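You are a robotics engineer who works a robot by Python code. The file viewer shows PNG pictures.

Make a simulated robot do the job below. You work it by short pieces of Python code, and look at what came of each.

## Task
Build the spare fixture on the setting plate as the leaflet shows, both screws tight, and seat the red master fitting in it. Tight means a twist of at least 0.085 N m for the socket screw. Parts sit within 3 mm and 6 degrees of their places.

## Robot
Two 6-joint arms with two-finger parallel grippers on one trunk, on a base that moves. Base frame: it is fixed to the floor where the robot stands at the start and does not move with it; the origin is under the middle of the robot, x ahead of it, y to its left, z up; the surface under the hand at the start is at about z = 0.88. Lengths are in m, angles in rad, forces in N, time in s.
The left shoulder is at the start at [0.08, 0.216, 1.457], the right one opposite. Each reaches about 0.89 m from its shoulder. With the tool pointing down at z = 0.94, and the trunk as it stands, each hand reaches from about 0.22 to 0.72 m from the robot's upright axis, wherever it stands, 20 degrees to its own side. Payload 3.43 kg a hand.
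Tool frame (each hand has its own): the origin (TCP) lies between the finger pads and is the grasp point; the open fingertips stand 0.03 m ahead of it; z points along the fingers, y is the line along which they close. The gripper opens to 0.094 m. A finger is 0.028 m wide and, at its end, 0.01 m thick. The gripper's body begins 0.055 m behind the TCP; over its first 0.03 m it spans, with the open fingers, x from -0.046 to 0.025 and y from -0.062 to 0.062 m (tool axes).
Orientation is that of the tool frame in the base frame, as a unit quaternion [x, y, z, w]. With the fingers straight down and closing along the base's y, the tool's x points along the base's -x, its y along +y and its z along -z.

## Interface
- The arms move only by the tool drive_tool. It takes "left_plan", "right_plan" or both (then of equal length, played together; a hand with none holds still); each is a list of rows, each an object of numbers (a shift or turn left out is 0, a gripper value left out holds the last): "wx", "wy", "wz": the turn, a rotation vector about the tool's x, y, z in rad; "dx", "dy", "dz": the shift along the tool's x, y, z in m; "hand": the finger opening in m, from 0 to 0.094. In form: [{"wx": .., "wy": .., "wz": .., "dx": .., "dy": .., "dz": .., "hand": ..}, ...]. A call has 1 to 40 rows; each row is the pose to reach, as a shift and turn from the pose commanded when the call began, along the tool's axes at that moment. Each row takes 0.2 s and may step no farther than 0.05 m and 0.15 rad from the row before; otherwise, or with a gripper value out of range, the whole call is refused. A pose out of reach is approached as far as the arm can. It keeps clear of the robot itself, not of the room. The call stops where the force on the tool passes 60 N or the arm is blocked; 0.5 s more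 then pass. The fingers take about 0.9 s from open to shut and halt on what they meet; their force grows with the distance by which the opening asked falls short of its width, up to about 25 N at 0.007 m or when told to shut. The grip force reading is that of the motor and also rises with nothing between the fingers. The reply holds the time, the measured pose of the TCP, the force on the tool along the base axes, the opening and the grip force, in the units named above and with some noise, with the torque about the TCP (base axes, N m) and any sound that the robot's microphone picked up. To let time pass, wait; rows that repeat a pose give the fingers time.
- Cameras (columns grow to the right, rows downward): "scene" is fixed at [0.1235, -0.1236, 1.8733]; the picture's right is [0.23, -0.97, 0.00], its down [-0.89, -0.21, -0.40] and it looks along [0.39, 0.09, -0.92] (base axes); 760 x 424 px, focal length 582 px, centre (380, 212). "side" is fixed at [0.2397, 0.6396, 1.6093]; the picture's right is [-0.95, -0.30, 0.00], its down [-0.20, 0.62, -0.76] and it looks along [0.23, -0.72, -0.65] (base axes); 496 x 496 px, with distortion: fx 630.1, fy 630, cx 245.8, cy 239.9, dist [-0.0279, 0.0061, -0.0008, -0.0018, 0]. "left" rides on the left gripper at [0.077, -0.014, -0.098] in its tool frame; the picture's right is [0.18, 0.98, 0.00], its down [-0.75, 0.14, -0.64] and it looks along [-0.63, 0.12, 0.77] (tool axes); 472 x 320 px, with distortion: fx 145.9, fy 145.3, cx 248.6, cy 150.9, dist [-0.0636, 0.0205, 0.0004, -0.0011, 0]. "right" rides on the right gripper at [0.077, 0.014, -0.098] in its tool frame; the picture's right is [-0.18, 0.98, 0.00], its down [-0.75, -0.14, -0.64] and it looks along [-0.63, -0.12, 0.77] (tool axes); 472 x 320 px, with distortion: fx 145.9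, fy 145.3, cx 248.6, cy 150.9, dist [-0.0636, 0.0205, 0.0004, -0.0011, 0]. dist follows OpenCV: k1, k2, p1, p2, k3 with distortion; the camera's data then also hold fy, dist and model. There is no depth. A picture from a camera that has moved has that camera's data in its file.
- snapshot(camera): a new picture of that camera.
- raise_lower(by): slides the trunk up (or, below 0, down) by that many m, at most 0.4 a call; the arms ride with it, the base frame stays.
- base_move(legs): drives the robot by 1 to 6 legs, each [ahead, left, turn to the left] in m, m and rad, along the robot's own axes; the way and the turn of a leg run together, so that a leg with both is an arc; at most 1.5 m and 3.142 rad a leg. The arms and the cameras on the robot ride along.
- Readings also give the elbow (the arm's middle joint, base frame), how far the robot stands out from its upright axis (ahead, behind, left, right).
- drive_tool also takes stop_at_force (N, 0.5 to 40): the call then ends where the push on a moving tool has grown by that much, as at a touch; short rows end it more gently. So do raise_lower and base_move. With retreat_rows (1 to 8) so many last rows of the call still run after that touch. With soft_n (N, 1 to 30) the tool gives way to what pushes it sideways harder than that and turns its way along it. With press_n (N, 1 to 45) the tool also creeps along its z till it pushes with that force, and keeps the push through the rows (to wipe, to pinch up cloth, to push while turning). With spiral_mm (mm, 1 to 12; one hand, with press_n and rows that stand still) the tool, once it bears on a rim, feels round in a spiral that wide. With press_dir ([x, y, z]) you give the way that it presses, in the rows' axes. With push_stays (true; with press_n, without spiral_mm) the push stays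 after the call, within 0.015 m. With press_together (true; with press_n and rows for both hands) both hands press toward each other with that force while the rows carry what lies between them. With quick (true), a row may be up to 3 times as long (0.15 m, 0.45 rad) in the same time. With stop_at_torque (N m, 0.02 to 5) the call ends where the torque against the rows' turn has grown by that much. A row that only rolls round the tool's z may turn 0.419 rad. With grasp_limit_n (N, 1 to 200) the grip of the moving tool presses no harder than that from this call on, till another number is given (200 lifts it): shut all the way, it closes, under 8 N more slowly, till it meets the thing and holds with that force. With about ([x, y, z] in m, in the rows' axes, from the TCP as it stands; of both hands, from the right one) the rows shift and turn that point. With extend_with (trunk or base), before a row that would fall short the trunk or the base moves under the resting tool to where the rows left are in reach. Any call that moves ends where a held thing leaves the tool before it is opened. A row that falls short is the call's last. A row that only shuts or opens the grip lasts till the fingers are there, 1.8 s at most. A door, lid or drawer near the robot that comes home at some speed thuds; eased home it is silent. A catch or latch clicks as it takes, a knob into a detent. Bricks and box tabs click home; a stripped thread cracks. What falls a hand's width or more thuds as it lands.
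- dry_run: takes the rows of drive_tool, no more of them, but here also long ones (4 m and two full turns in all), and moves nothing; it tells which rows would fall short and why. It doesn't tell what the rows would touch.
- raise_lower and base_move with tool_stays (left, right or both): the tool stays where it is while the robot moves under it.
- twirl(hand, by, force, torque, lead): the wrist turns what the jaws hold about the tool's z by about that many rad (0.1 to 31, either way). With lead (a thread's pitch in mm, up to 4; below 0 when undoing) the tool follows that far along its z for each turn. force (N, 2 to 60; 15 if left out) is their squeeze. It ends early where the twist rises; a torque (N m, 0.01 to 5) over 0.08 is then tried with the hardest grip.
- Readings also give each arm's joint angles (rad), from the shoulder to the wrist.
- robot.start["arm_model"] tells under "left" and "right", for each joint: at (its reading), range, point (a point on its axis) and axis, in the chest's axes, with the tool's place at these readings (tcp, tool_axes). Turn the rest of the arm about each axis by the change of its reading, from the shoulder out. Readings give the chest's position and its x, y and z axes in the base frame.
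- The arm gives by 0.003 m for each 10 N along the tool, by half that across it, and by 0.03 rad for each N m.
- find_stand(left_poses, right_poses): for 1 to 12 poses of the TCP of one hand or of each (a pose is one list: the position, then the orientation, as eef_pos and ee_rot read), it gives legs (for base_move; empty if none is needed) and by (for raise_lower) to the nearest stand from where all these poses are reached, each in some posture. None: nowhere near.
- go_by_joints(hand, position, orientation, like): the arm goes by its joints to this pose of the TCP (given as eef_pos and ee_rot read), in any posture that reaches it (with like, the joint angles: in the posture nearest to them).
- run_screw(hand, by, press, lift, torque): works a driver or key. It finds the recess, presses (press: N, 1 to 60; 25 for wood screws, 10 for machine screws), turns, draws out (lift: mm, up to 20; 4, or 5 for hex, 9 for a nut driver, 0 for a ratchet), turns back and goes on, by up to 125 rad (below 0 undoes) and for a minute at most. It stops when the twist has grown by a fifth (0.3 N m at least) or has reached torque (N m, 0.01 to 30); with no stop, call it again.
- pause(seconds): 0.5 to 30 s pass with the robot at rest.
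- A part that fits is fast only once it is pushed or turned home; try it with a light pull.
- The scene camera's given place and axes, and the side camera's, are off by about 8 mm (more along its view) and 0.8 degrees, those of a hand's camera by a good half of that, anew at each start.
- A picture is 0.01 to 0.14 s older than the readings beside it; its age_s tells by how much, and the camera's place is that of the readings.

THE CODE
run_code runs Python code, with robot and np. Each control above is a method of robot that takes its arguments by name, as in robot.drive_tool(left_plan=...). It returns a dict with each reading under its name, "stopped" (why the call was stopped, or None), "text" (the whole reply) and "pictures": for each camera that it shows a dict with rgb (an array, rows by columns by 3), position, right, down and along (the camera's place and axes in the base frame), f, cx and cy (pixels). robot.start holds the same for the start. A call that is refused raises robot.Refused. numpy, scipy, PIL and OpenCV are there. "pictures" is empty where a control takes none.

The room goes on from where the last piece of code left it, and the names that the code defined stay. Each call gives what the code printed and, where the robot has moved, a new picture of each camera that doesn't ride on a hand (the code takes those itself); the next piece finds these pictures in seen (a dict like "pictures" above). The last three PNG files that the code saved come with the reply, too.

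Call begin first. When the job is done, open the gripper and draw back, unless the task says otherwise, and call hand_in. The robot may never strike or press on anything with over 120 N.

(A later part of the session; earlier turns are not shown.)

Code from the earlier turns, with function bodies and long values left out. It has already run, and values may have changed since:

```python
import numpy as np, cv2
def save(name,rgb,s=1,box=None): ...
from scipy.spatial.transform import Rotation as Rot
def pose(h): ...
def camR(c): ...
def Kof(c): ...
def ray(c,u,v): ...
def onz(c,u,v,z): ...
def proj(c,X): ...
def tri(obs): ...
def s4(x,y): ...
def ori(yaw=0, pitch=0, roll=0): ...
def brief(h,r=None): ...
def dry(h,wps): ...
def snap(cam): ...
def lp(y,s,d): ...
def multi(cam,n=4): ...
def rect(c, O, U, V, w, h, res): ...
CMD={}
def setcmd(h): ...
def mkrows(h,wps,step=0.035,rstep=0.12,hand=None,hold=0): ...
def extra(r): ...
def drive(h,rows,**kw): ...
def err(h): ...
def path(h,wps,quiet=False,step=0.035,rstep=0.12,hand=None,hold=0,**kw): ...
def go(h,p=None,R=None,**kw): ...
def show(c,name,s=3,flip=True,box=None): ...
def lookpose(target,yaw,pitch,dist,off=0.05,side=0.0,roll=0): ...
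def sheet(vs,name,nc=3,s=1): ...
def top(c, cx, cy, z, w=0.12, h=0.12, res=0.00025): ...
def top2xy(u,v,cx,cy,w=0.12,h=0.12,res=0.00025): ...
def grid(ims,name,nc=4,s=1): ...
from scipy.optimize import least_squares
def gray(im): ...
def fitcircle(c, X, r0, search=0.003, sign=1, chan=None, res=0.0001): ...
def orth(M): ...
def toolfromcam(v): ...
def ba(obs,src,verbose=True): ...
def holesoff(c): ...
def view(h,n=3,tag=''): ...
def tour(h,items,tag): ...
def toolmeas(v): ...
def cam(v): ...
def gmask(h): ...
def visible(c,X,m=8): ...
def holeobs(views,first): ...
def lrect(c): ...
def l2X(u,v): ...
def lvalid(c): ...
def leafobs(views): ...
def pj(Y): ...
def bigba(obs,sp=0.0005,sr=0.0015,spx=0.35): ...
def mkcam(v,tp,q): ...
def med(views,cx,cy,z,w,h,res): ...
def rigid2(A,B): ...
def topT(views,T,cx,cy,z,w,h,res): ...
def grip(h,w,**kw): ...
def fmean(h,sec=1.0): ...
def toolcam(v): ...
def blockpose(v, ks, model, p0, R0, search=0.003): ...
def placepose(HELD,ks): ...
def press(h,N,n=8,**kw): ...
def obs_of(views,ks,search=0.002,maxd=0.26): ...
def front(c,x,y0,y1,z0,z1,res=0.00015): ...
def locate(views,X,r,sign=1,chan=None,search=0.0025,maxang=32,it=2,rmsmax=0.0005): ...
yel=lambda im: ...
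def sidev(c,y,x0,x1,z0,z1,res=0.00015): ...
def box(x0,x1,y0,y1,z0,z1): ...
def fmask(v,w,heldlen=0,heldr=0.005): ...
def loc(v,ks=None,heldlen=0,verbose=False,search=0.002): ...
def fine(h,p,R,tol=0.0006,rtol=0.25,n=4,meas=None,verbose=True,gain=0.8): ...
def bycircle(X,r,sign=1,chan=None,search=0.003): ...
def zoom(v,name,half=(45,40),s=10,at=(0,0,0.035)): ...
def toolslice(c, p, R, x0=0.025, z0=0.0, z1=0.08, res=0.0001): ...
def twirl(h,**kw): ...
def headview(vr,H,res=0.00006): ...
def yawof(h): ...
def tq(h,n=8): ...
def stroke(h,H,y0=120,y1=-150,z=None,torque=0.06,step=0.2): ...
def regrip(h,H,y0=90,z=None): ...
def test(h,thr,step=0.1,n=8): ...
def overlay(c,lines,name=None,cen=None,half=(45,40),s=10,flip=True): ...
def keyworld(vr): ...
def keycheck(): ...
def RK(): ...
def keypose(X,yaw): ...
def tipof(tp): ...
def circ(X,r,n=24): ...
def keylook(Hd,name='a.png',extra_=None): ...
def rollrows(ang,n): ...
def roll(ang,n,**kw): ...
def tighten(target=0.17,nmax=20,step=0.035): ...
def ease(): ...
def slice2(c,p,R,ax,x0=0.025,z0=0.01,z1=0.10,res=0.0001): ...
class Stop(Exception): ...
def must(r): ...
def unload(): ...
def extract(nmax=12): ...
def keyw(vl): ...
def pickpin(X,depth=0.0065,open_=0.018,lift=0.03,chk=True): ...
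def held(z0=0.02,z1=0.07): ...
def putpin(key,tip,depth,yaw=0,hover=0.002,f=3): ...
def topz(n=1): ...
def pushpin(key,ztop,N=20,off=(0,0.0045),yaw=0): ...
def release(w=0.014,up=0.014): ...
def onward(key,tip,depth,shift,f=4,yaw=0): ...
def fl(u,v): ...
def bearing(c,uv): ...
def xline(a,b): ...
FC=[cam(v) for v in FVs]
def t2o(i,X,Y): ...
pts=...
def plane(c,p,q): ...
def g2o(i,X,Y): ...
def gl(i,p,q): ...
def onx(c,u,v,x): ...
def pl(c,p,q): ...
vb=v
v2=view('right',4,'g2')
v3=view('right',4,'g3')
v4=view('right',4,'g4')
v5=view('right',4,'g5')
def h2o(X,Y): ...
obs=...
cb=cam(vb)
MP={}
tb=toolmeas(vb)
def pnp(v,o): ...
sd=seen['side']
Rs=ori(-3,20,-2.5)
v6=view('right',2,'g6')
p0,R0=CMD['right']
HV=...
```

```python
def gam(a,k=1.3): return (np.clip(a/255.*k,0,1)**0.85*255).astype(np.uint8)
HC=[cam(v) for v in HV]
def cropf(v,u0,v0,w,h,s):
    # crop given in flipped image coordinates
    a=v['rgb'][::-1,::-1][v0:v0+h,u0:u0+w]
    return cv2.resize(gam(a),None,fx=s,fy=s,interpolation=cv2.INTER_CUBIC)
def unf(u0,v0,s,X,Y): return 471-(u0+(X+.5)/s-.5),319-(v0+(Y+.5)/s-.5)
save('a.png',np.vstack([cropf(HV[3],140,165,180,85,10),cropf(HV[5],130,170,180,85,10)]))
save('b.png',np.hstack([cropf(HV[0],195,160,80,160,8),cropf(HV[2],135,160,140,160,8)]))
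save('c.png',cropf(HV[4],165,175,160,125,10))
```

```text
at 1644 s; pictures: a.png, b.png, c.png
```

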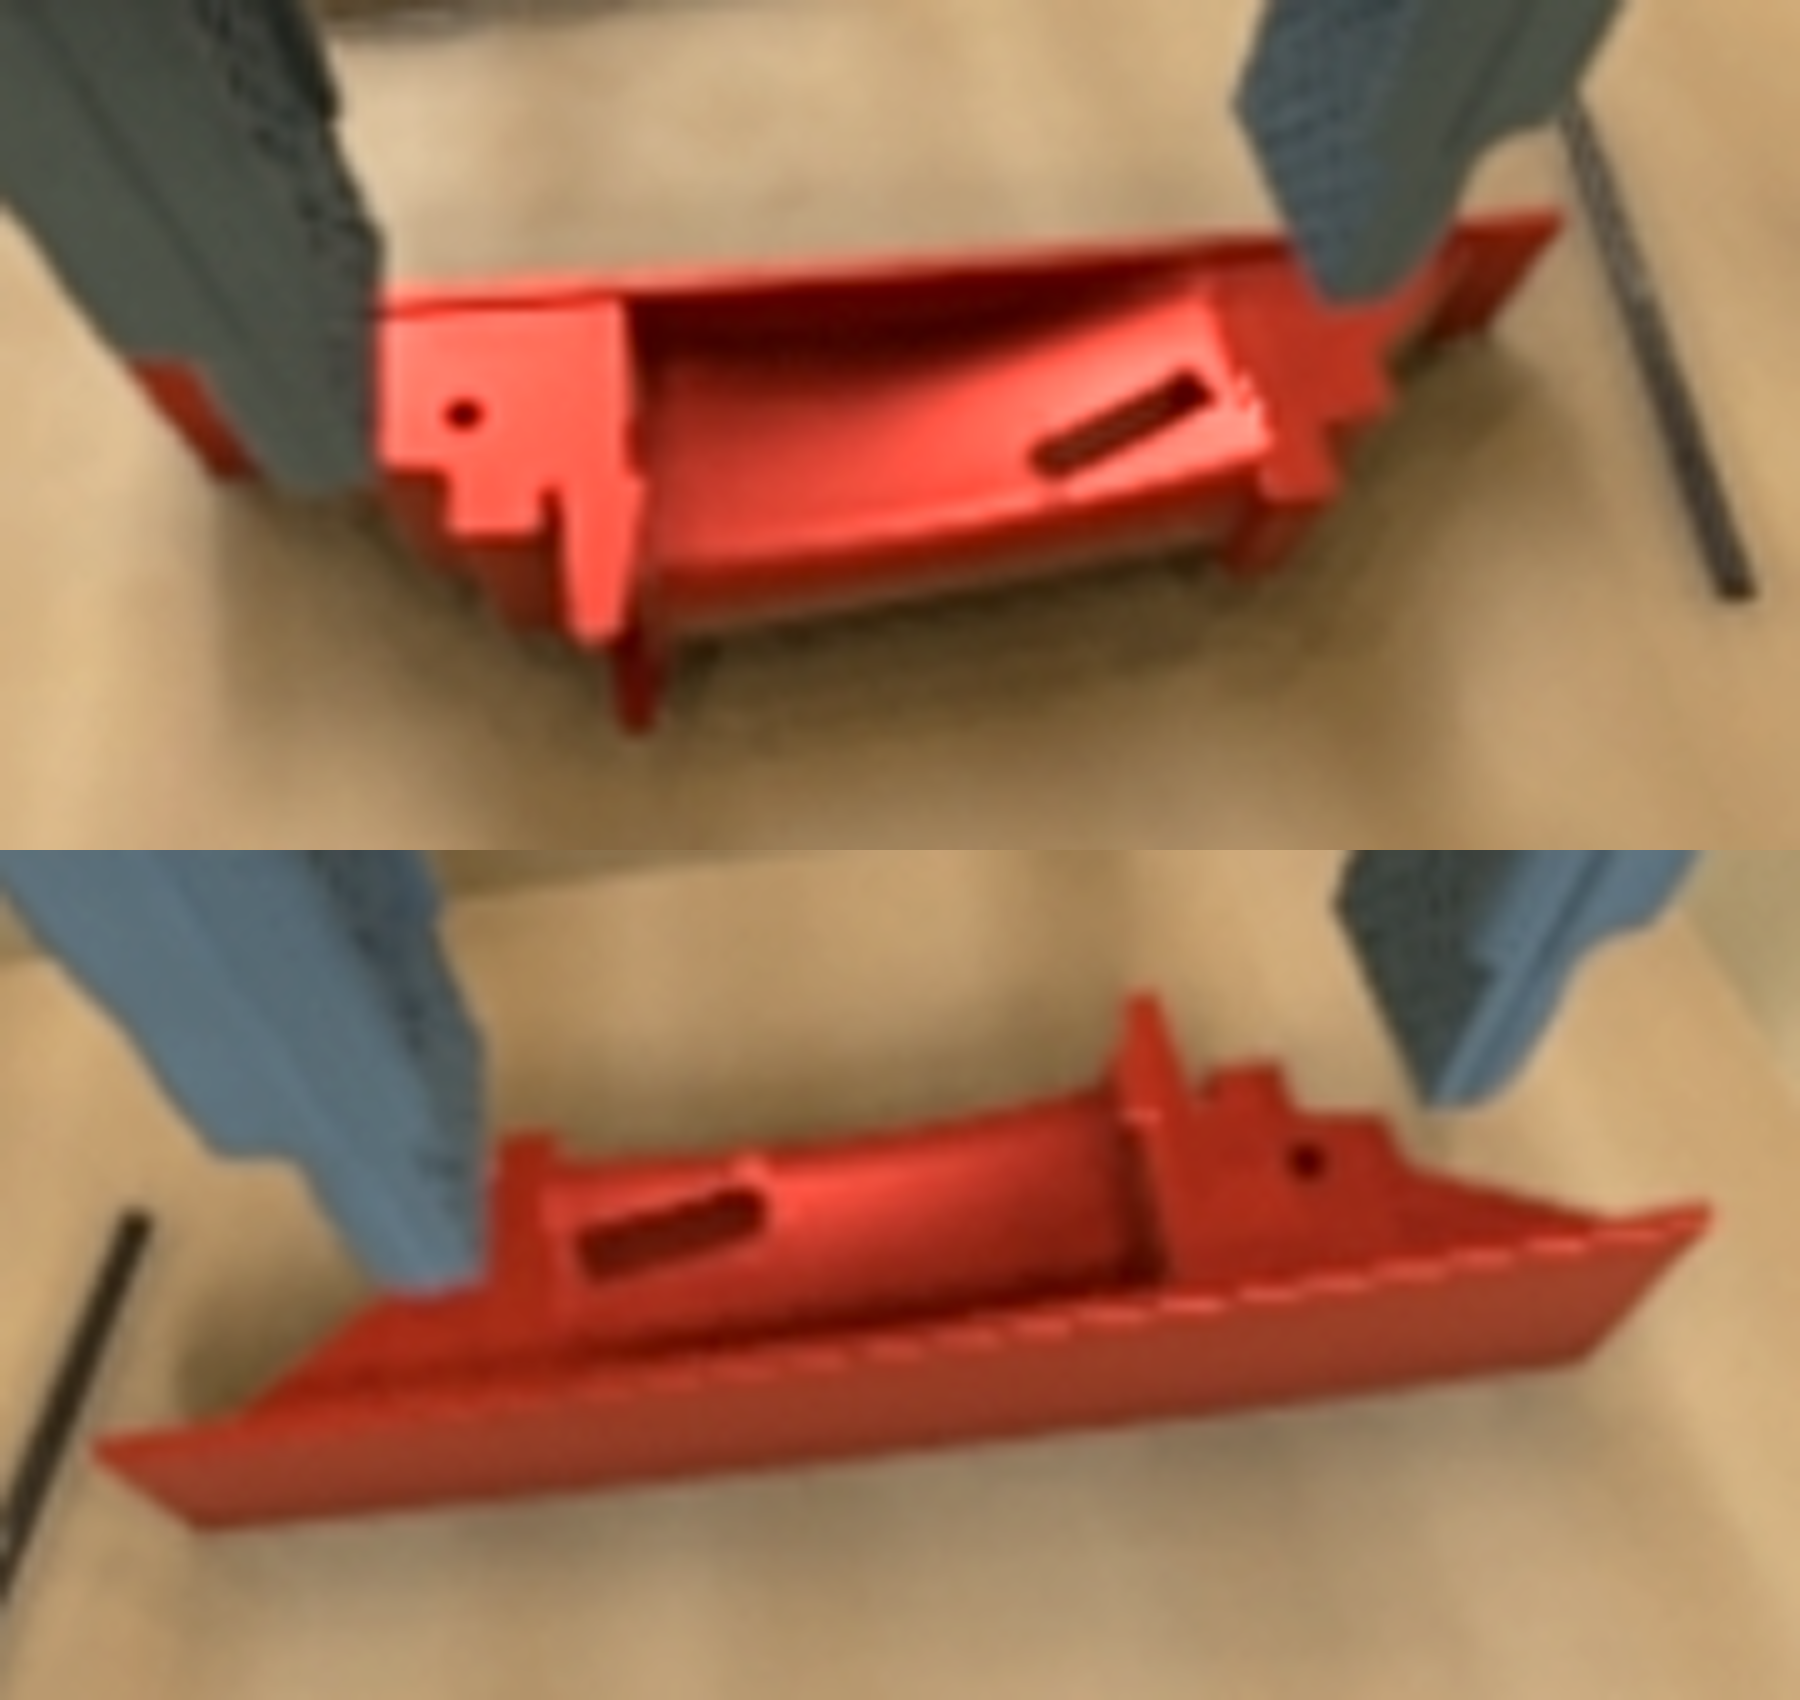

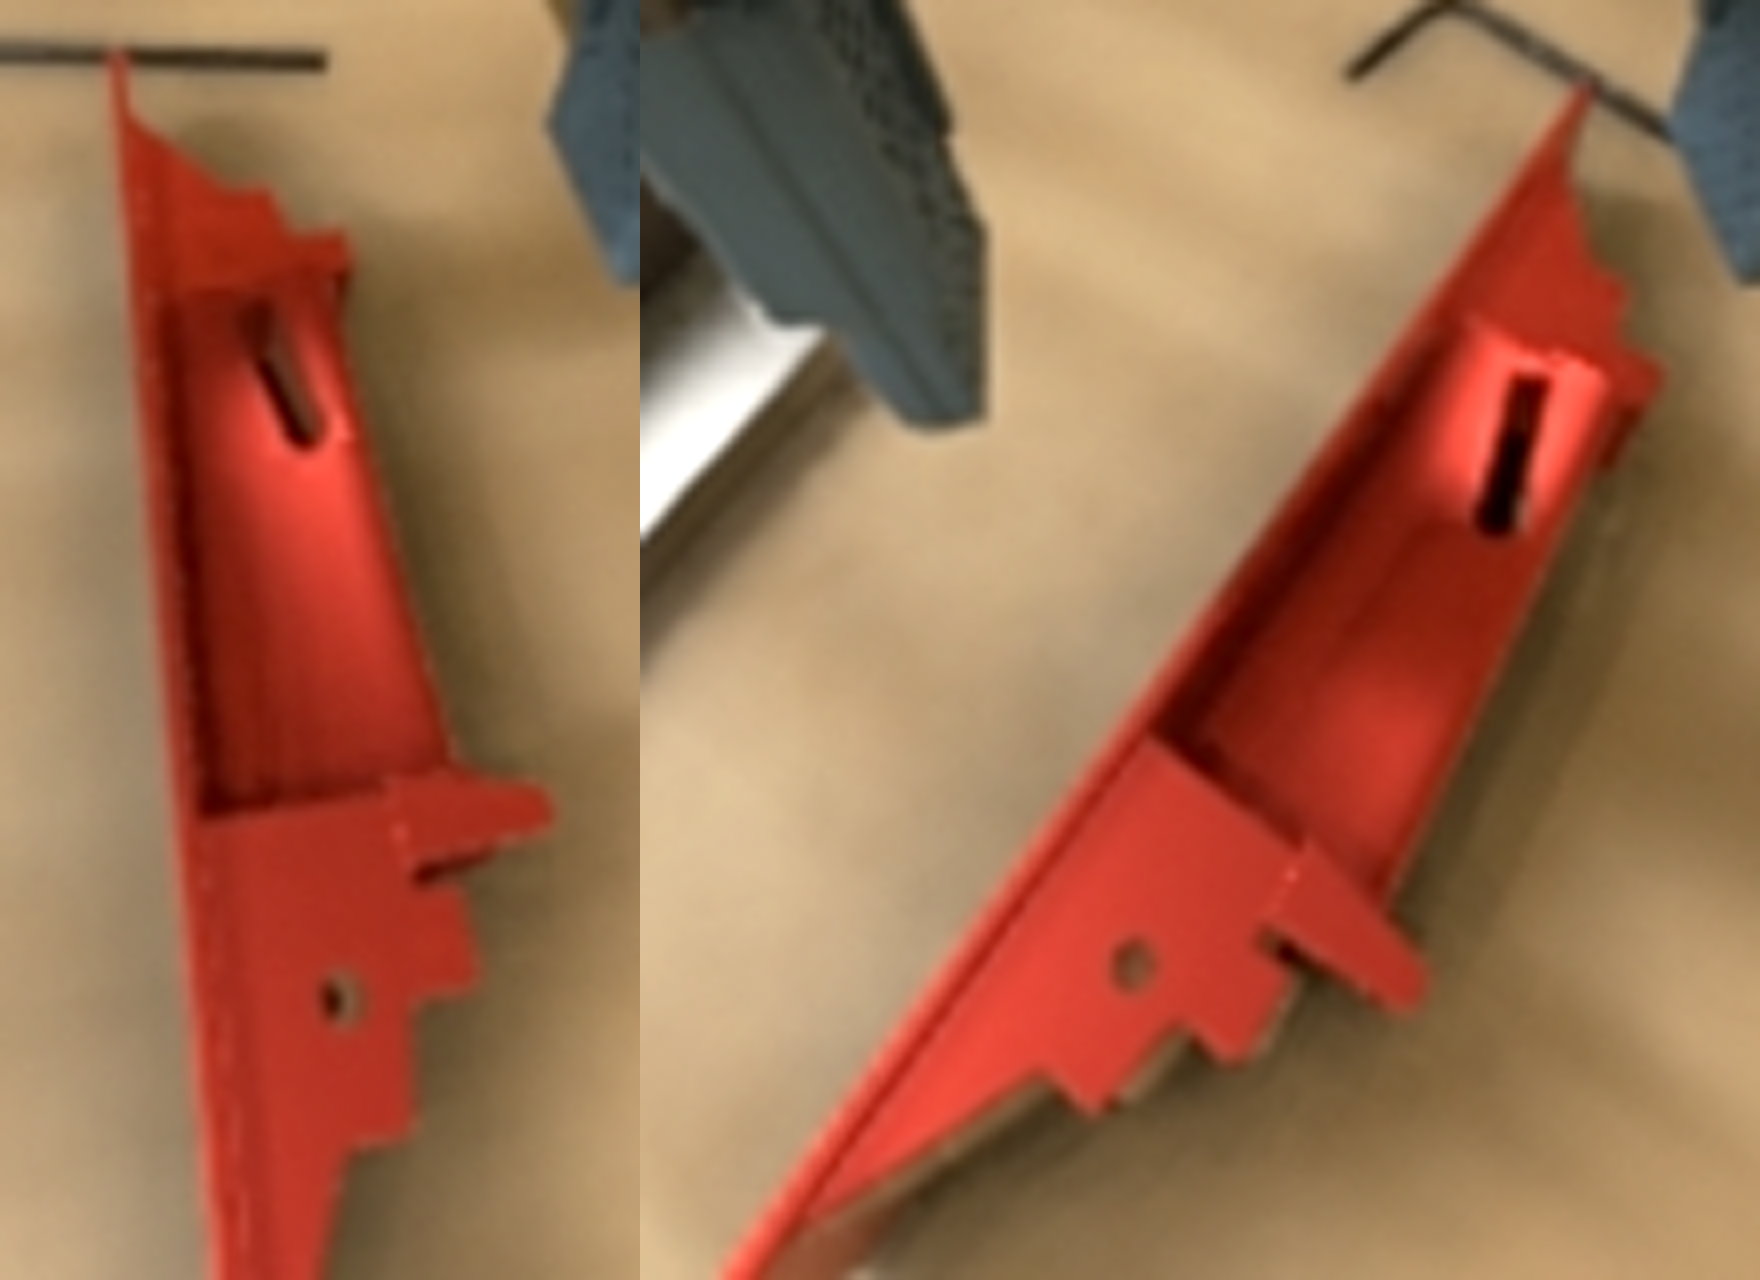

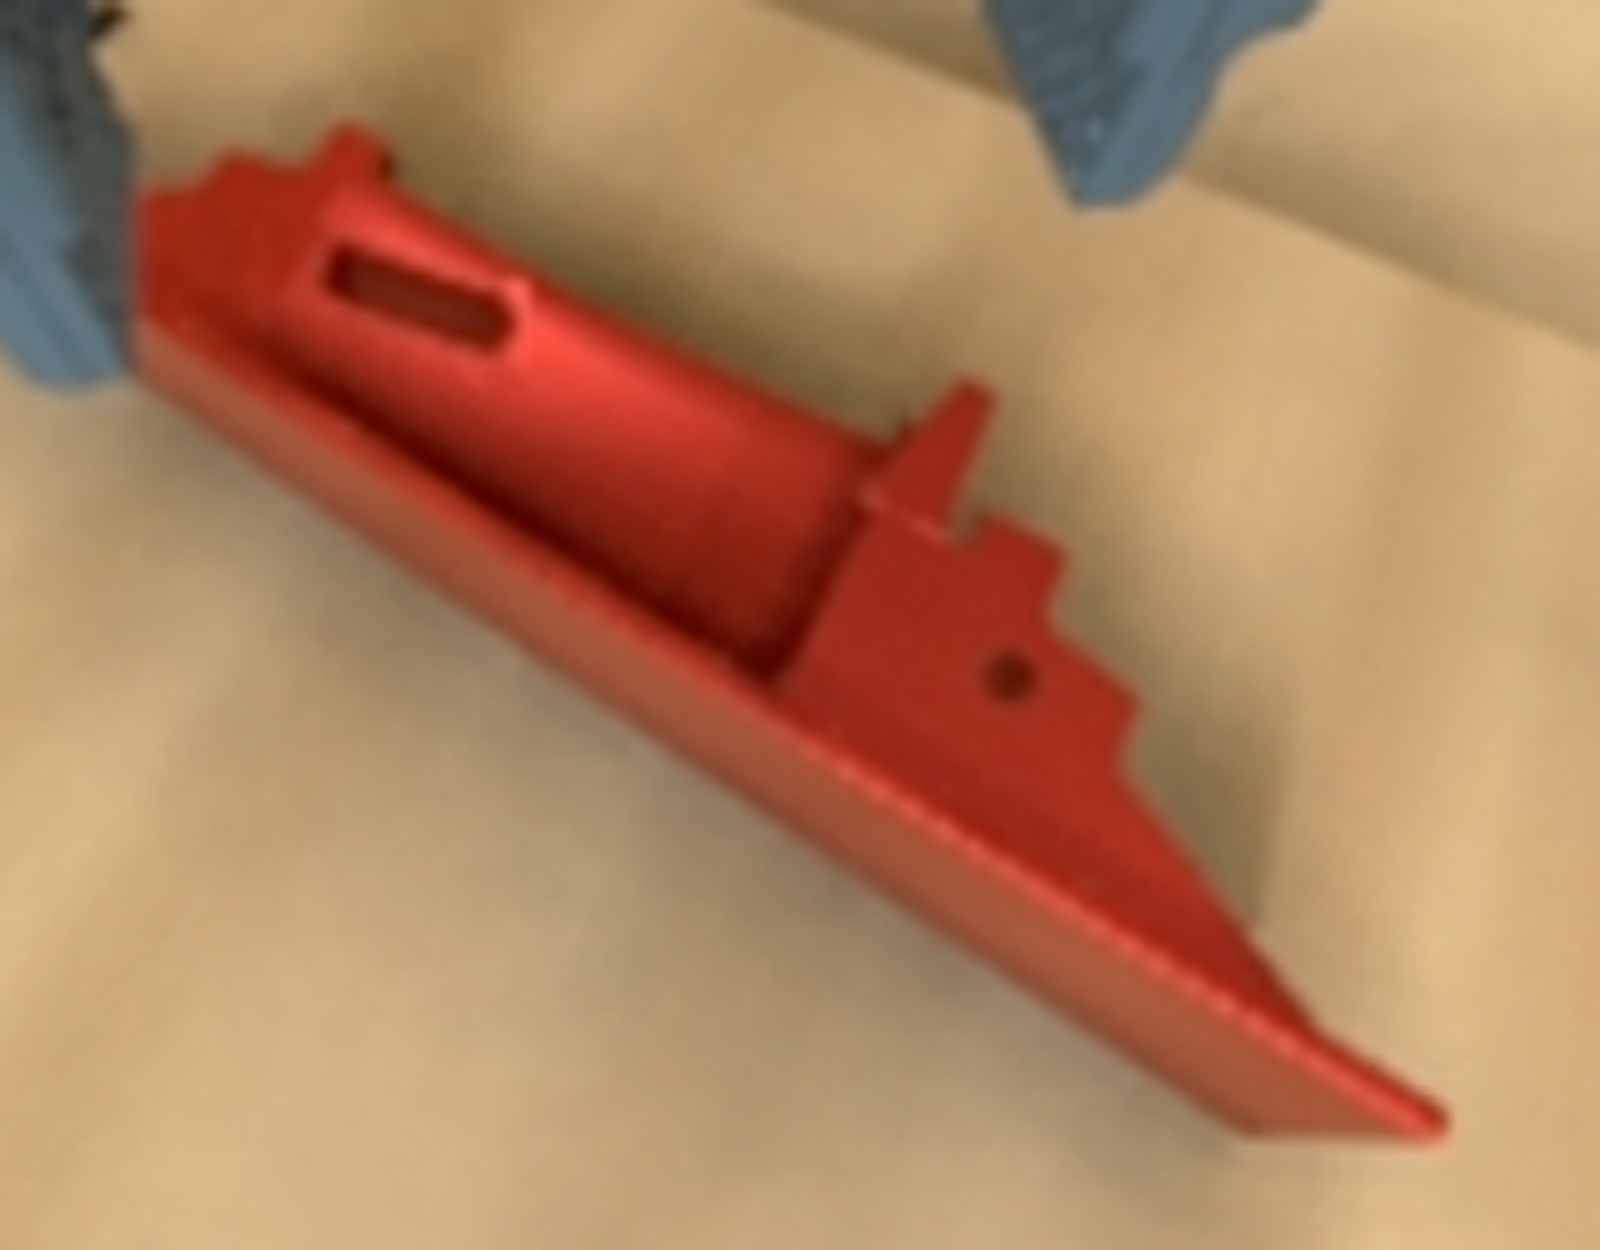

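```python
cr={3:(140,165,10,0,0),5:(130,170,10,0,850),4:(165,175,10,0,0),0:(195,160,8,0,0),2:(135,160,8,640,0)}
def ho(i,X,Y):
    u0,v0,s,ox,oy=cr[i]; return (HC[i],*unf(u0,v0,s,X-ox,Y-oy))
P2={'C':{3:(1562,216),5:(92,1449),0:(118,50),2:(1591,84)},
'B':{5:(1711,1211),4:(1445,1127)},
'Ao':{5:(1582,1361),4:(1247,1136)},
'hole':{3:(463,413),5:(1307,1162),4:(1009,678),0:(342,1000),2:(1133,966)},
'spT':{3:(597,641),5:(1142,991),4:(984,386),0:(553,806),2:(1421,999)},
'step1':{3:(383,465),5:(1383,1117),4:(1141,700),0:(413,1137),2:(1099,1116)},
'step2':{3:(450,533),5:(1279,1063),4:(1067,553),0:(482,990),2:(1232,1067)},
'G1':{3:(1335,498),5:(500,1138),4:(348,119),0:(345,231),2:(1665,373)},
'G2':{3:(1266,501),5:(553,1134),4:(390,146),0:(350,268),2:(1648,407)},
'winN':{3:(1052,459),5:(745,1208),4:(493,324),0:(304,428),2:(1497,517)}}
W={}
for k,d in P2.items():
    W[k],res=tri([ho(i,*xy) for i,xy in d.items()]); print(k,np.round(W[k],4),np.abs(res).max())
for k,i,xy in [('Ao',5,(1582,1361)),('Ao',4,(1247,1136)),('Do',5,(197,1531)),('Di',3,(1490,328)),('Ai',3,(215,478)),('spB',3,(636,733))]:
    c,u,w=ho(i,*xy); W[k+str(i)]=onz(c,u,w,0.880); print(k,i,np.round(W[k+str(i)],4))
# shelf edge (top) lines
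def hl(i,p,q):
    c,u,w=ho(i,*p); _,u2,w2=ho(i,*q); n=np.cross(ray(c,u,w),ray(c,u2,w2)); n/=np.linalg.norm(n); return n,n@np.array(c['position'])
for a,b in [(((680,572),(900,530)),((1080,1093),(880,1143))),(((900,530),(1200,465)),((880,1143),(600,1168)))]:
    n1,d1=hl(3,*a); n2,d2=hl(5,*b)
    print('edge',[np.round(np.linalg.solve([n1,n2,[1,0,0]],[d1,d2,x]),4) for x in (0.37,0.39,0.41,0.43)])
grid([gam(top(HC[i],0.40,-0.225,z,w=0.07,h=0.22,res=0.0002)) for i,z in [(0,0.92),(0,0.905),(1,0.91),(2,0.92),(2,0.905)]],'tp.png',nc=5)
```

```text
C [ 0.4928 -0.2156  0.9118] 0.7
B [ 0.3016 -0.2045  0.9219] 0.7
Ao [ 0.3018 -0.2032  0.8756] 0.4
hole [ 0.3462 -0.2206  0.9216] 1.1
spT [ 0.3588 -0.2491  0.9208] 0.7
step1 [ 0.3346 -0.2249  0.9208] 2.1
step2 [ 0.3444 -0.235   0.9216] 1.4
G1 [ 0.4445 -0.2472  0.9139] 0.8
G2 [ 0.4372 -0.2463  0.9144] 0.8
winN [ 0.4145 -0.2337  0.9088] 0.8
Ao 5 [ 0.3038 -0.2018  0.88  ]
Ao 4 [ 0.3033 -0.2029  0.88  ]
Do 5 [ 0.4929 -0.2143  0.88  ]
Di 3 [ 0.494  -0.2154  0.88  ]
Ai 3 [ 0.3034 -0.2028  0.88  ]
spB 3 [ 0.359  -0.2481  0.88  ]
edge [array([ 0.37  , -0.24  ,  0.9117]), array([ 0.39  , -0.2393,  0.9099]), array([ 0.41  , -0.2386,  0.9081]), array([ 0.43  , -0.2378,  0.9063])]
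edge [array([ 0.37  , -0.2384,  0.9063]), array([ 0.39  , -0.2389,  0.9087]), array([ 0.41  , -0.2394,  0.911 ]), array([ 0.43  , -0.2398,  0.9134])]
at 1644 s; pictures: tp.png
```

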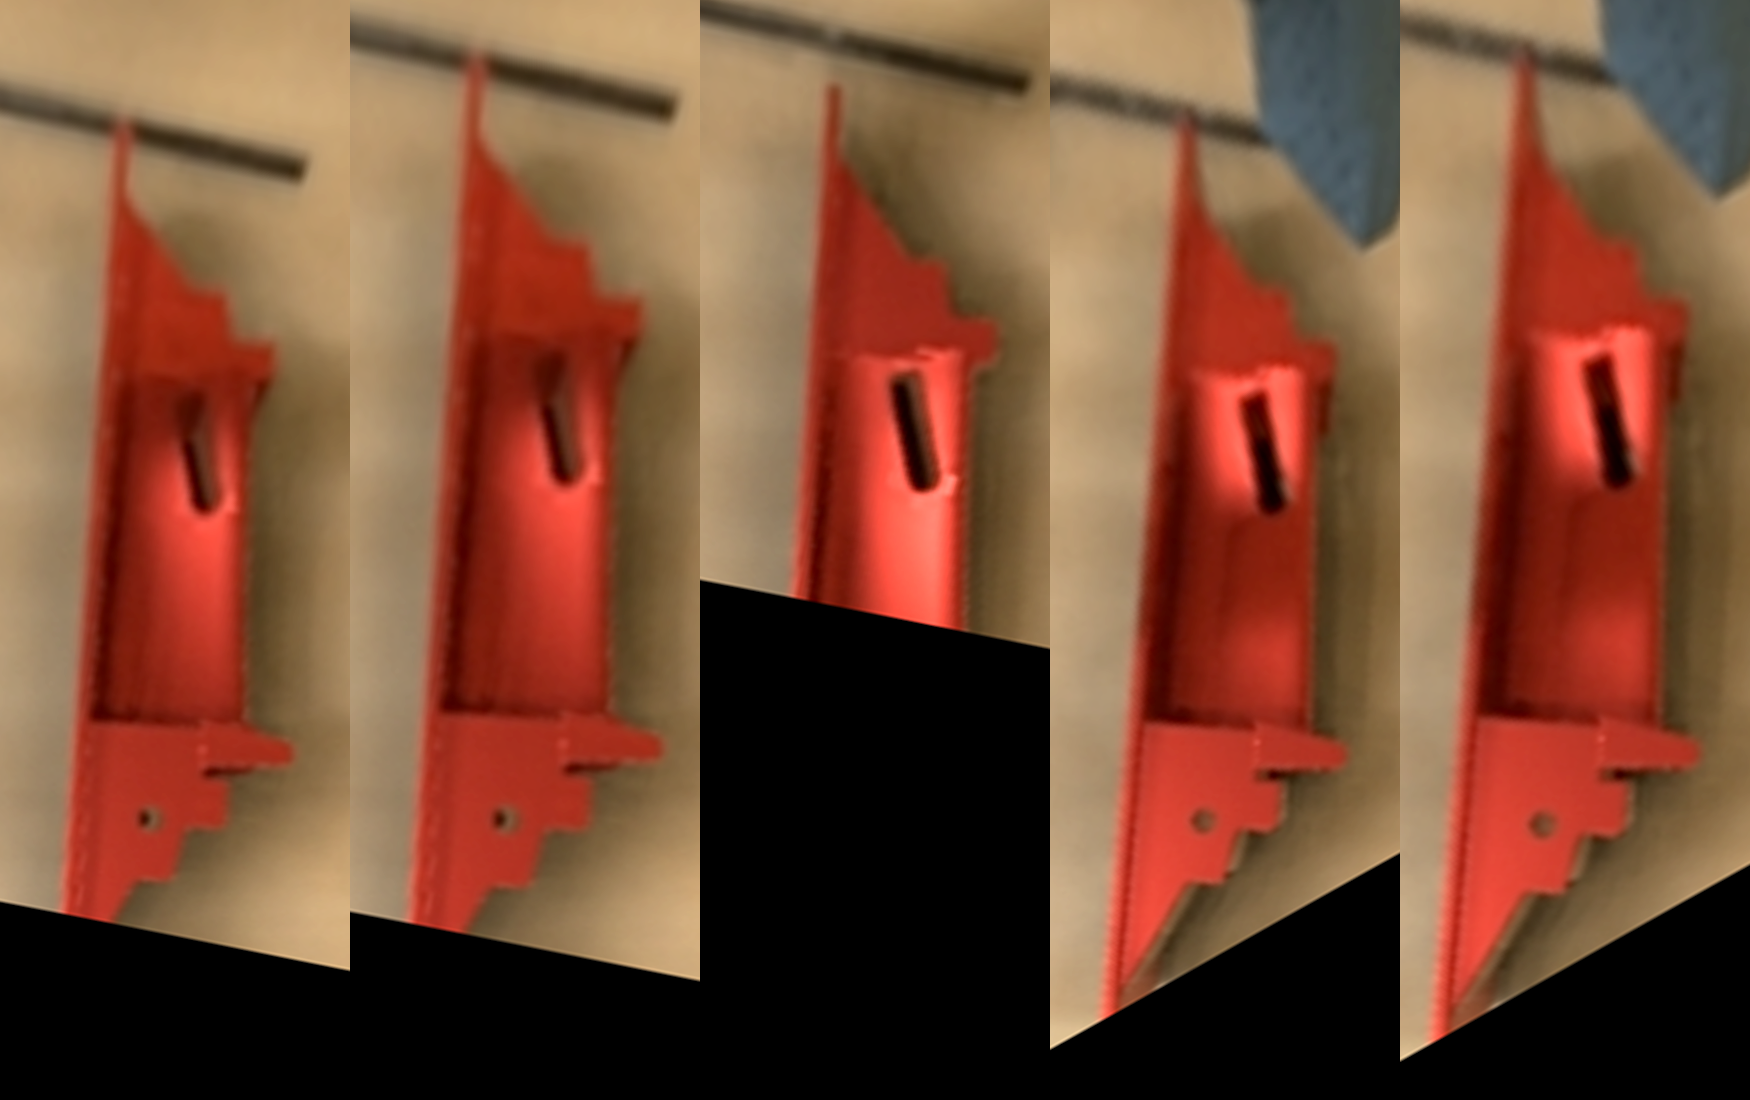

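```python
RG=ori(-3.5,12)
must(path('right',[([0.39,-0.225,0.98],ori(-45,5)),([0.3976,-0.2241,0.975],RG)],quiet=True)); grip('right',0.056)
fine('right',[0.3976,-0.2241,0.96],RG,tol=0.0007,n=2)
r=must(go('right',[0.3976,-0.2241,0.9155],RG,step=0.004,stop_at_force=3))
wb=view('right',4,'w0'); print(toolmeas(wb)[0]); F0,T0=tq('right',6); print(F0,T0)
grip('right',0.0,grasp_limit_n=6); grip('right',0.0,grasp_limit_n=200)
w1=view('right',3,'w1'); print(fmean('right',0.5))
p0,R0=CMD['right']; must(go('right',p0+[0,0,0.008],R0,step=0.002))
w2=view('right',3,'w2'); print(tq('right',12)); w3=view('right',3,'w3'); brief('right')
grid([np.ascontiguousarray(q['rgb'][0:180,200:300][::-1,::-1]) for q in (wb,w2,w3)],'a.png',nc=3,s=6)
```

```text
t=1648.0 right p=[ 0.3983 -0.2245  0.973 ] z=[ 0.2103 -0.0183 -0.9775] yaw=-3.4 F=[-0.4, 0.2, 0.1] T=[0.0, 0.01, -0.02] w=0.0556 gf=0.1 stop=None
  fine [ 0.69  0.1  12.55] [-0.27 -0.17  0.01] 
  fine [-1.11  0.28  0.55] [0.22 0.02 0.01] 
  fine [ 0.3  -1.34 -0.73] [ 0.24 -0.03  0.01] 
t=1653.8 right p=[ 0.3985 -0.2237  0.9174] z=[ 0.2084 -0.0162 -0.9779] yaw=-3.4 F=[0.1, 0.1, 0.0] T=[-0.01, -0.01, 0.0] w=0.0556 gf=0.1 stop=None
     err mm/deg [0.9 0.4 1.9] [-0.21 -0.05  0.02]
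[ 0.3976 -0.223   0.9171]
[-0.1717 -0.0183 -0.1117] [ 0.0017  0.     -0.0133]
t=1659.2 right p=[ 0.3975 -0.2231  0.918 ] z=[ 0.2083 -0.0204 -0.9779] yaw=-3.5 F=[0.0, 0.1, 0.4] T=[-0.06, -0.01, 0.02] w=0.037 gf=6.9 stop=None
t=1659.9 right p=[ 0.3975 -0.2231  0.918 ] z=[ 0.2083 -0.022  -0.9778] yaw=-3.3 F=[-0.9, -0.1, 1.1] T=[0.02, 0.01, 0.02] w=0.0371 gf=23.7 stop=None
(array([ 0.3, -1.1,  0.9]), array([0.  , 0.01, 0.02]))
t=1662.3 right p=[ 0.3959 -0.2224  0.9248] z=[ 0.2083 -0.022  -0.9778] yaw=-3.3 F=[0.6, 0.4, -3.1] T=[-0.01, -0.01, -0.01] w=0.0368 gf=24.3 stop=None
     err mm/deg [-1.7  1.7  1.3] [-0.57 -0.04  0.1 ]
(array([-0.0117,  0.1242, -2.9808]), array([-0.0008, -0.0133,  0.0008]))
t=1669.5 right p=[ 0.396  -0.2223  0.9247] z=[ 0.2083 -0.022  -0.9778] yaw=-3.3 F=[-0.2, 0.5, -3.1] T=[0.0, -0.02, 0.01] w=0.0368 gf=24.2 stop=None
at 1669 s; pictures: scene, side, a.png
```

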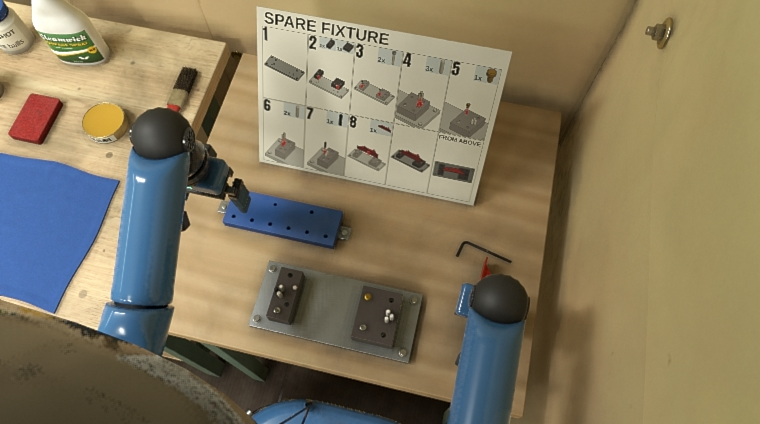

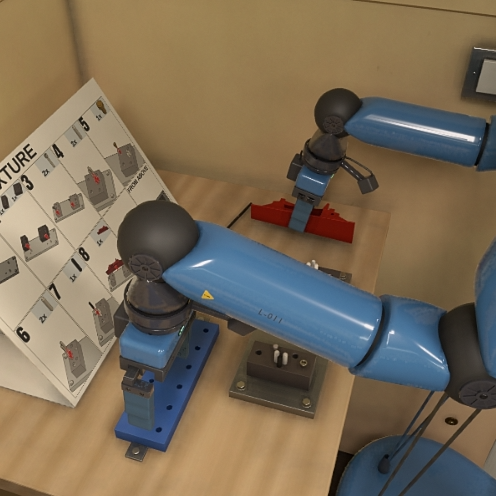

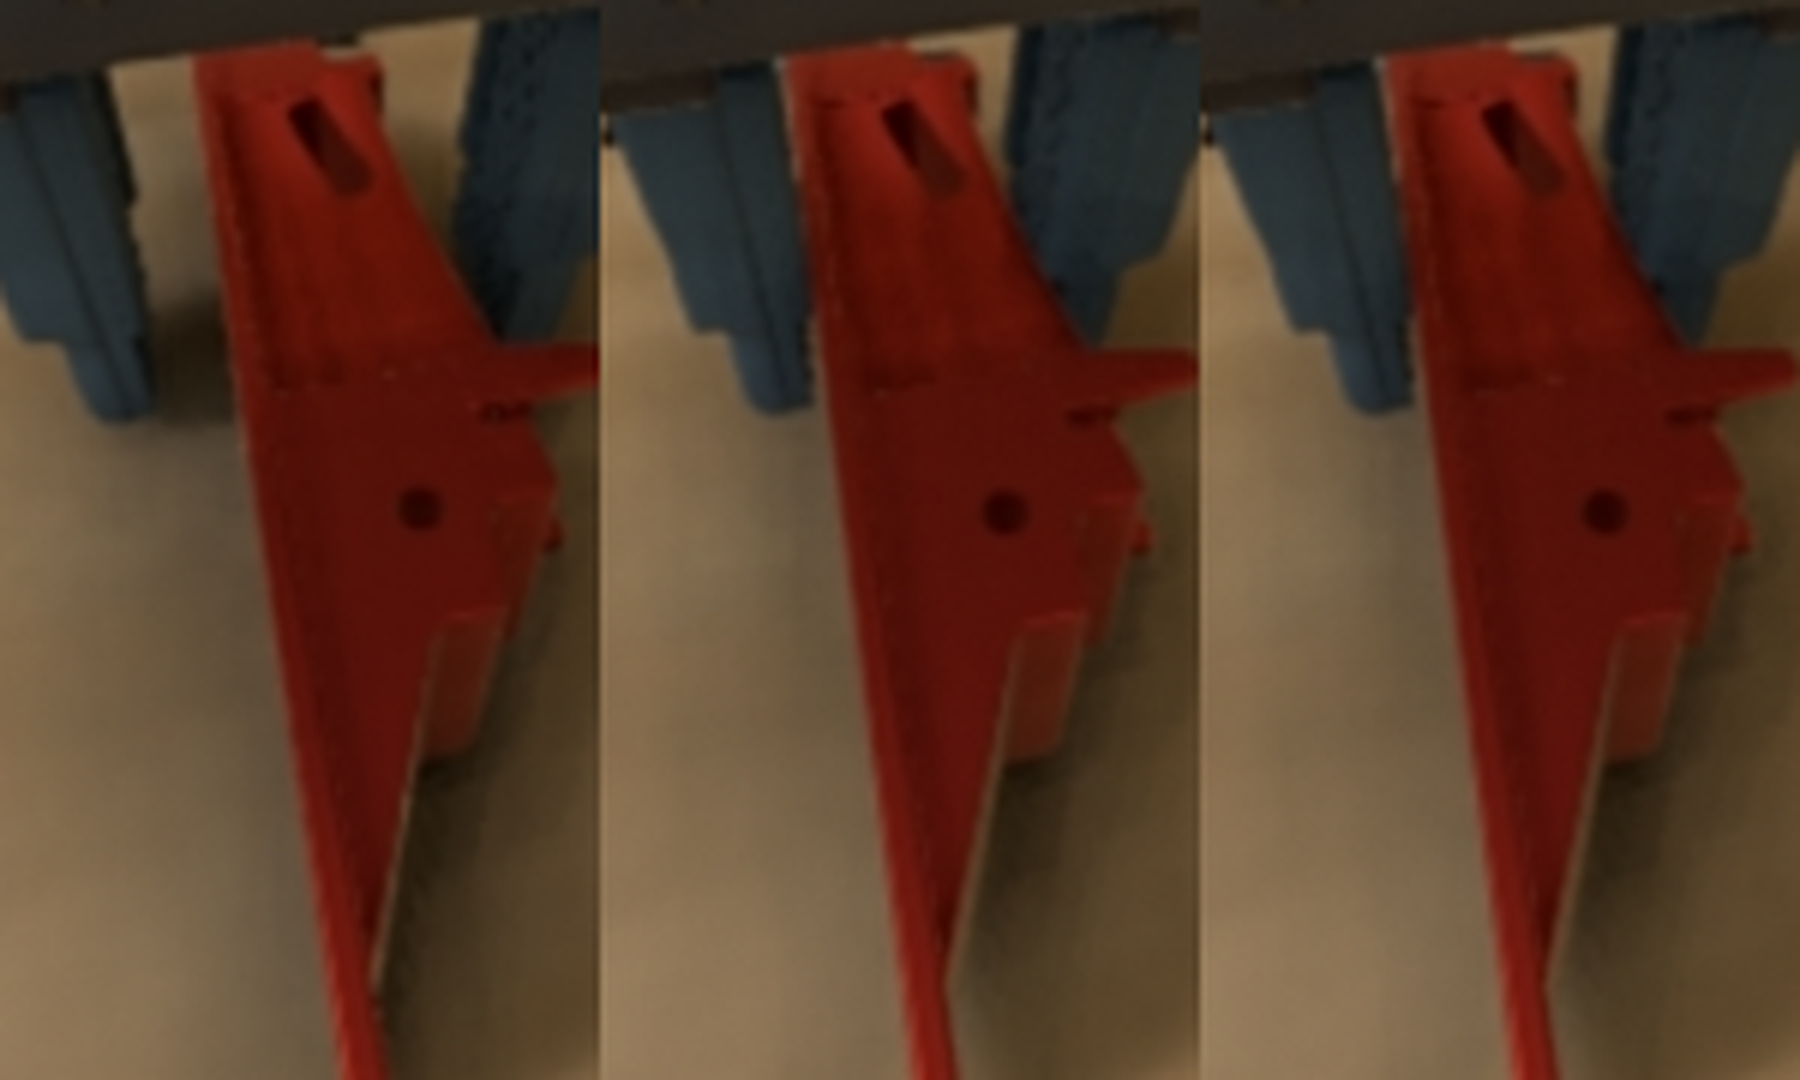

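```python
MW={'A':np.array([0.3034,-0.2033,0.880]),'B':np.array([0.3038,-0.2042,0.9255]),'C':np.array([0.4928,-0.2156,0.9118]),'D':np.array([0.4934,-0.2150,0.880])}
for k in ('hole','spT','step1','step2','G1','G2'): MW[k]=W[k]
MW['spB']=np.array([0.359,-0.2484,0.8805])
Rp=Rot.from_euler('z',np.arctan2(*(MW['D']-MW['A'])[[1,0]])); print(np.degrees(Rp.as_rotvec()))
M={k:Rp.inv().apply(p-MW['A']) for k,p in MW.items()}
for k in M: print(k,np.round(M[k]*1000,1))
# part pose in tool frame
def fitpart(obs,x0):
    def f(x): return np.concatenate([(proj(c,x0[0]+x[:3]+(Rot.from_rotvec(x[3:])*x0[1]).apply(M[k] if isinstance(k,str) else k))[0]-uv) for c,k,uv in obs])
    s=least_squares(f,np.zeros(6),x_scale=1e-3); return (x0[0]+s.x[:3],Rot.from_rotvec(s.x[3:])*x0[1]),s
t0=toolmeas(wb); PT0=(t0[1].inv().apply(MW['A']-t0[0]),t0[1].inv()*Rp)
pb={'hole':(419,509),'step1':(503,607),'step2':(555,485),'G1':(376,58),'spB':(560,533)}
pa={'hole':(1604,511),'step1':(1685,613),'step2':(1741,492),'G1':(1570,59),'spB':(1749,536)}
for k in pb: print(k,np.round(proj(toolcam(wb),PT0[0]+PT0[1].apply(M[k]))[0]-h2o(*pb[k]),1),np.round(np.array(h2o(*pa[k]))-h2o(*pb[k]),1))
PT=PT0
def toolfor(A,Rpart,PT):
    Rt=Rpart*PT[1].inv(); return np.array(A)-Rt.apply(PT[0]),Rt
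RT=Rot.from_euler('z',90,degrees=True)
ph,Rh=toolfor([0.3485,-0.0716,0.963],RT,PT); print(ph)
must(path('right',[([0.396,-0.222,0.96],RG),([0.43,-0.18,1.0],RG),([0.43,-0.14,1.0],ori(45,12)),([0.41,-0.08,1.0],Rh),(ph,Rh)],step=0.02,rstep=0.08))
w4=view('right',4,'hover'); show(w4,'a.png')
```

```text
[ 0.      0.     -3.5238]
A [0. 0. 0.]
B [ 0.5 -0.9 45.5]
C [189.8  -0.6  31.8]
D [190.4  -0.    0. ]
hole [ 43.7 -14.7  41.6]
spT [ 58.1 -42.3  40.8]
step1 [ 32.4 -19.7  40.8]
step2 [ 42.9 -29.1  41.6]
G1 [143.6 -35.2  33.9]
G2 [136.2 -34.7  34.4]
spB [ 58.3 -41.6   0.5]
hole [0.1 0.1] [ 2.5 -0.3]
step1 [-0.1 -0.7] [ 3. -1.]
step2 [-0.4 -0.6] [ 2.3 -1.2]
G1 [0.1 0.7] [ 1.  -0.2]
spB [ 0.7 -0.2] [ 1.8 -0.5]
[0.3623 0.0236 1.0001]
t=1676.6 right p=[0.3623 0.0258 1.0011] z=[ 0.0044  0.2094 -0.9778] yaw=89.9 F=[1.1, -0.4, -3.5] T=[0.03, 0.0, 0.02] w=0.0368 gf=24.1 stop=None
     err mm/deg [-0.03  2.15  0.99] [-0.01 -0.01 -0.18]
at 1677 s; pictures: scene, side, a.png
```

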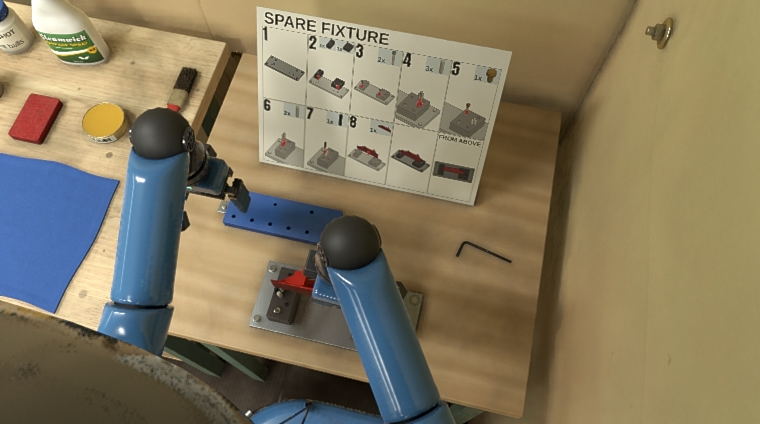

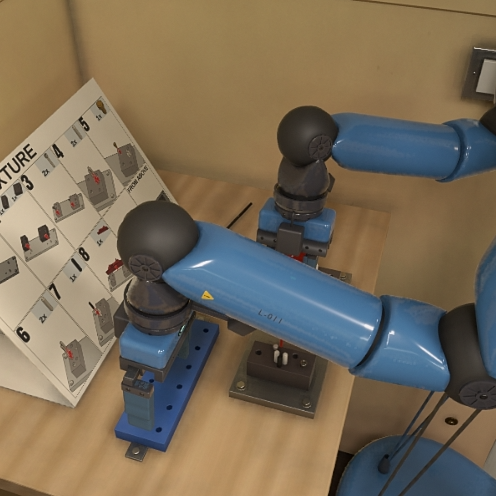

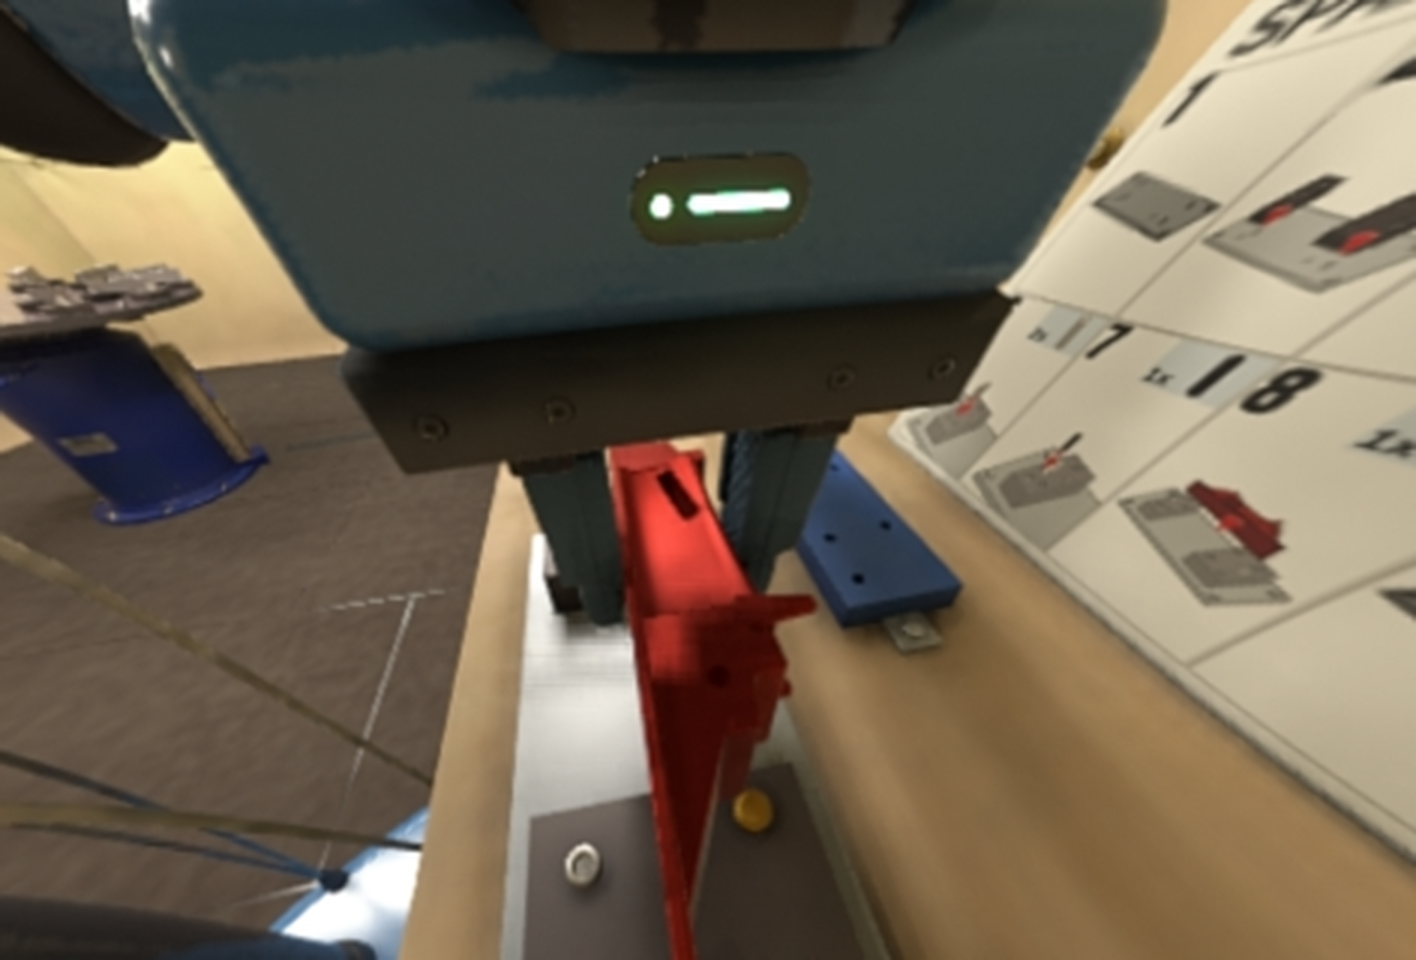

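```python
tg=[0.3485,0.118,0.95]
cands={}
for nm,a in {'e45':(tg,-90,45,0.06,0.035),'e25':(tg,-90,25,0.055,0.04),'f':(tg,-150,30,0.07,0.03),'f2':(tg,-130,30,0.07,0.035),'r':(tg,-30,20,0.07,0.02),'r2':(tg,-45,30,0.07,0.03),'r3':([0.3485,0.118,0.95],0,10,0.07,0.0)}.items():
    p,R=lookpose(*a,side=-0.014); cands[nm]=(p,R)
    print(nm,np.round(p,3),np.round(p+R.apply([0.077,-0.014,-0.098]),3),dry('left',[([0.42,0.25,1.02],ori(a[1]/2,15)),(p,R)])[:150])
```

```text
e45 [0.362 0.136 1.017] [0.348 0.259 1.032] every row is in reach
e25 [0.362 0.105 1.017] [0.348 0.216 1.073] every row is in reach
f [0.363 0.11  1.026] [0.456 0.18  1.072] left hand would fall short: row 7, 8, 9, 10 (row 7: joint 5 at its end (1 is at the shoulder); short by 0.02 m and 0.175 rad; no clear posture reaches
f2 [0.362 0.113 1.028] [0.426 0.21  1.074] left hand would fall short: row 7, 8 (row 7: joint 5 at its end (1 is at the shoulder); short by 0.037 m and 0.279 rad; no clear posture reaches the l
r [0.351 0.133 1.023] [0.252 0.174 1.088] every row is in reach
r2 [0.352 0.134 1.026] [0.26  0.206 1.072] every row is in reach
r3 [0.336 0.132 1.019] [0.243 0.118 1.102] every row is in reach
at 1677 s; pictures: scene, side
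```

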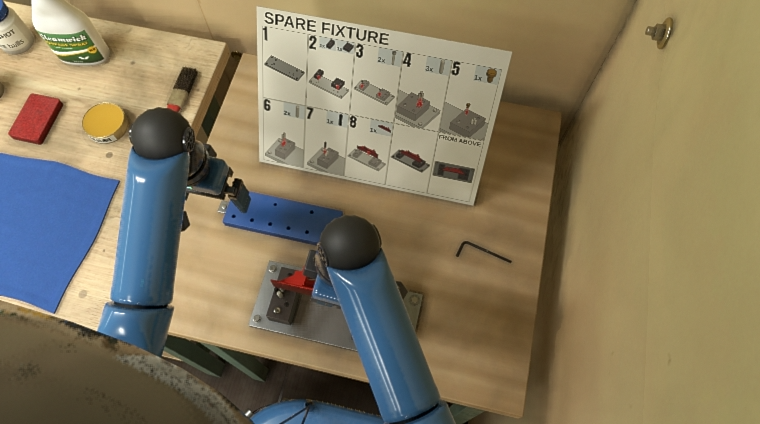

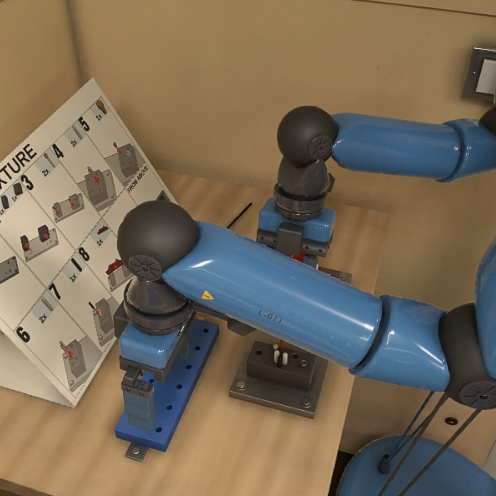

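```python
must(path('left',[([0.40,0.24,1.02],ori(-15,15)),([0.335,0.185,1.01],ori(-25,20))],quiet=True))
l1=view('left',4,'obs')
must(path('left',[([0.35,0.19,1.01],ori(-60,28)),([0.362,0.18,1.0],ori(-90,35))],quiet=True))
must(go('left',[0.362,0.15,0.99],ori(-90,35),stop_at_force=3))
l2=view('left',4,'obs'); w5=view('right',4,'hover')
show(l1,'a.png'); show(l2,'b.png')
```

```text
t=1683.6 left p=[0.3632 0.1518 0.9895] z=[ 0.0018 -0.571  -0.821 ] yaw=-89.9 F=[0.2, -0.5, 0.0] T=[0.01, -0.01, -0.02] w=0.0942 gf=0.2 stop=None
     err mm/deg [ 1.2  1.8 -0.5] [ 0.18 -0.05  0.1 ]
at 1685 s; pictures: scene, side, a.png, b.png
```

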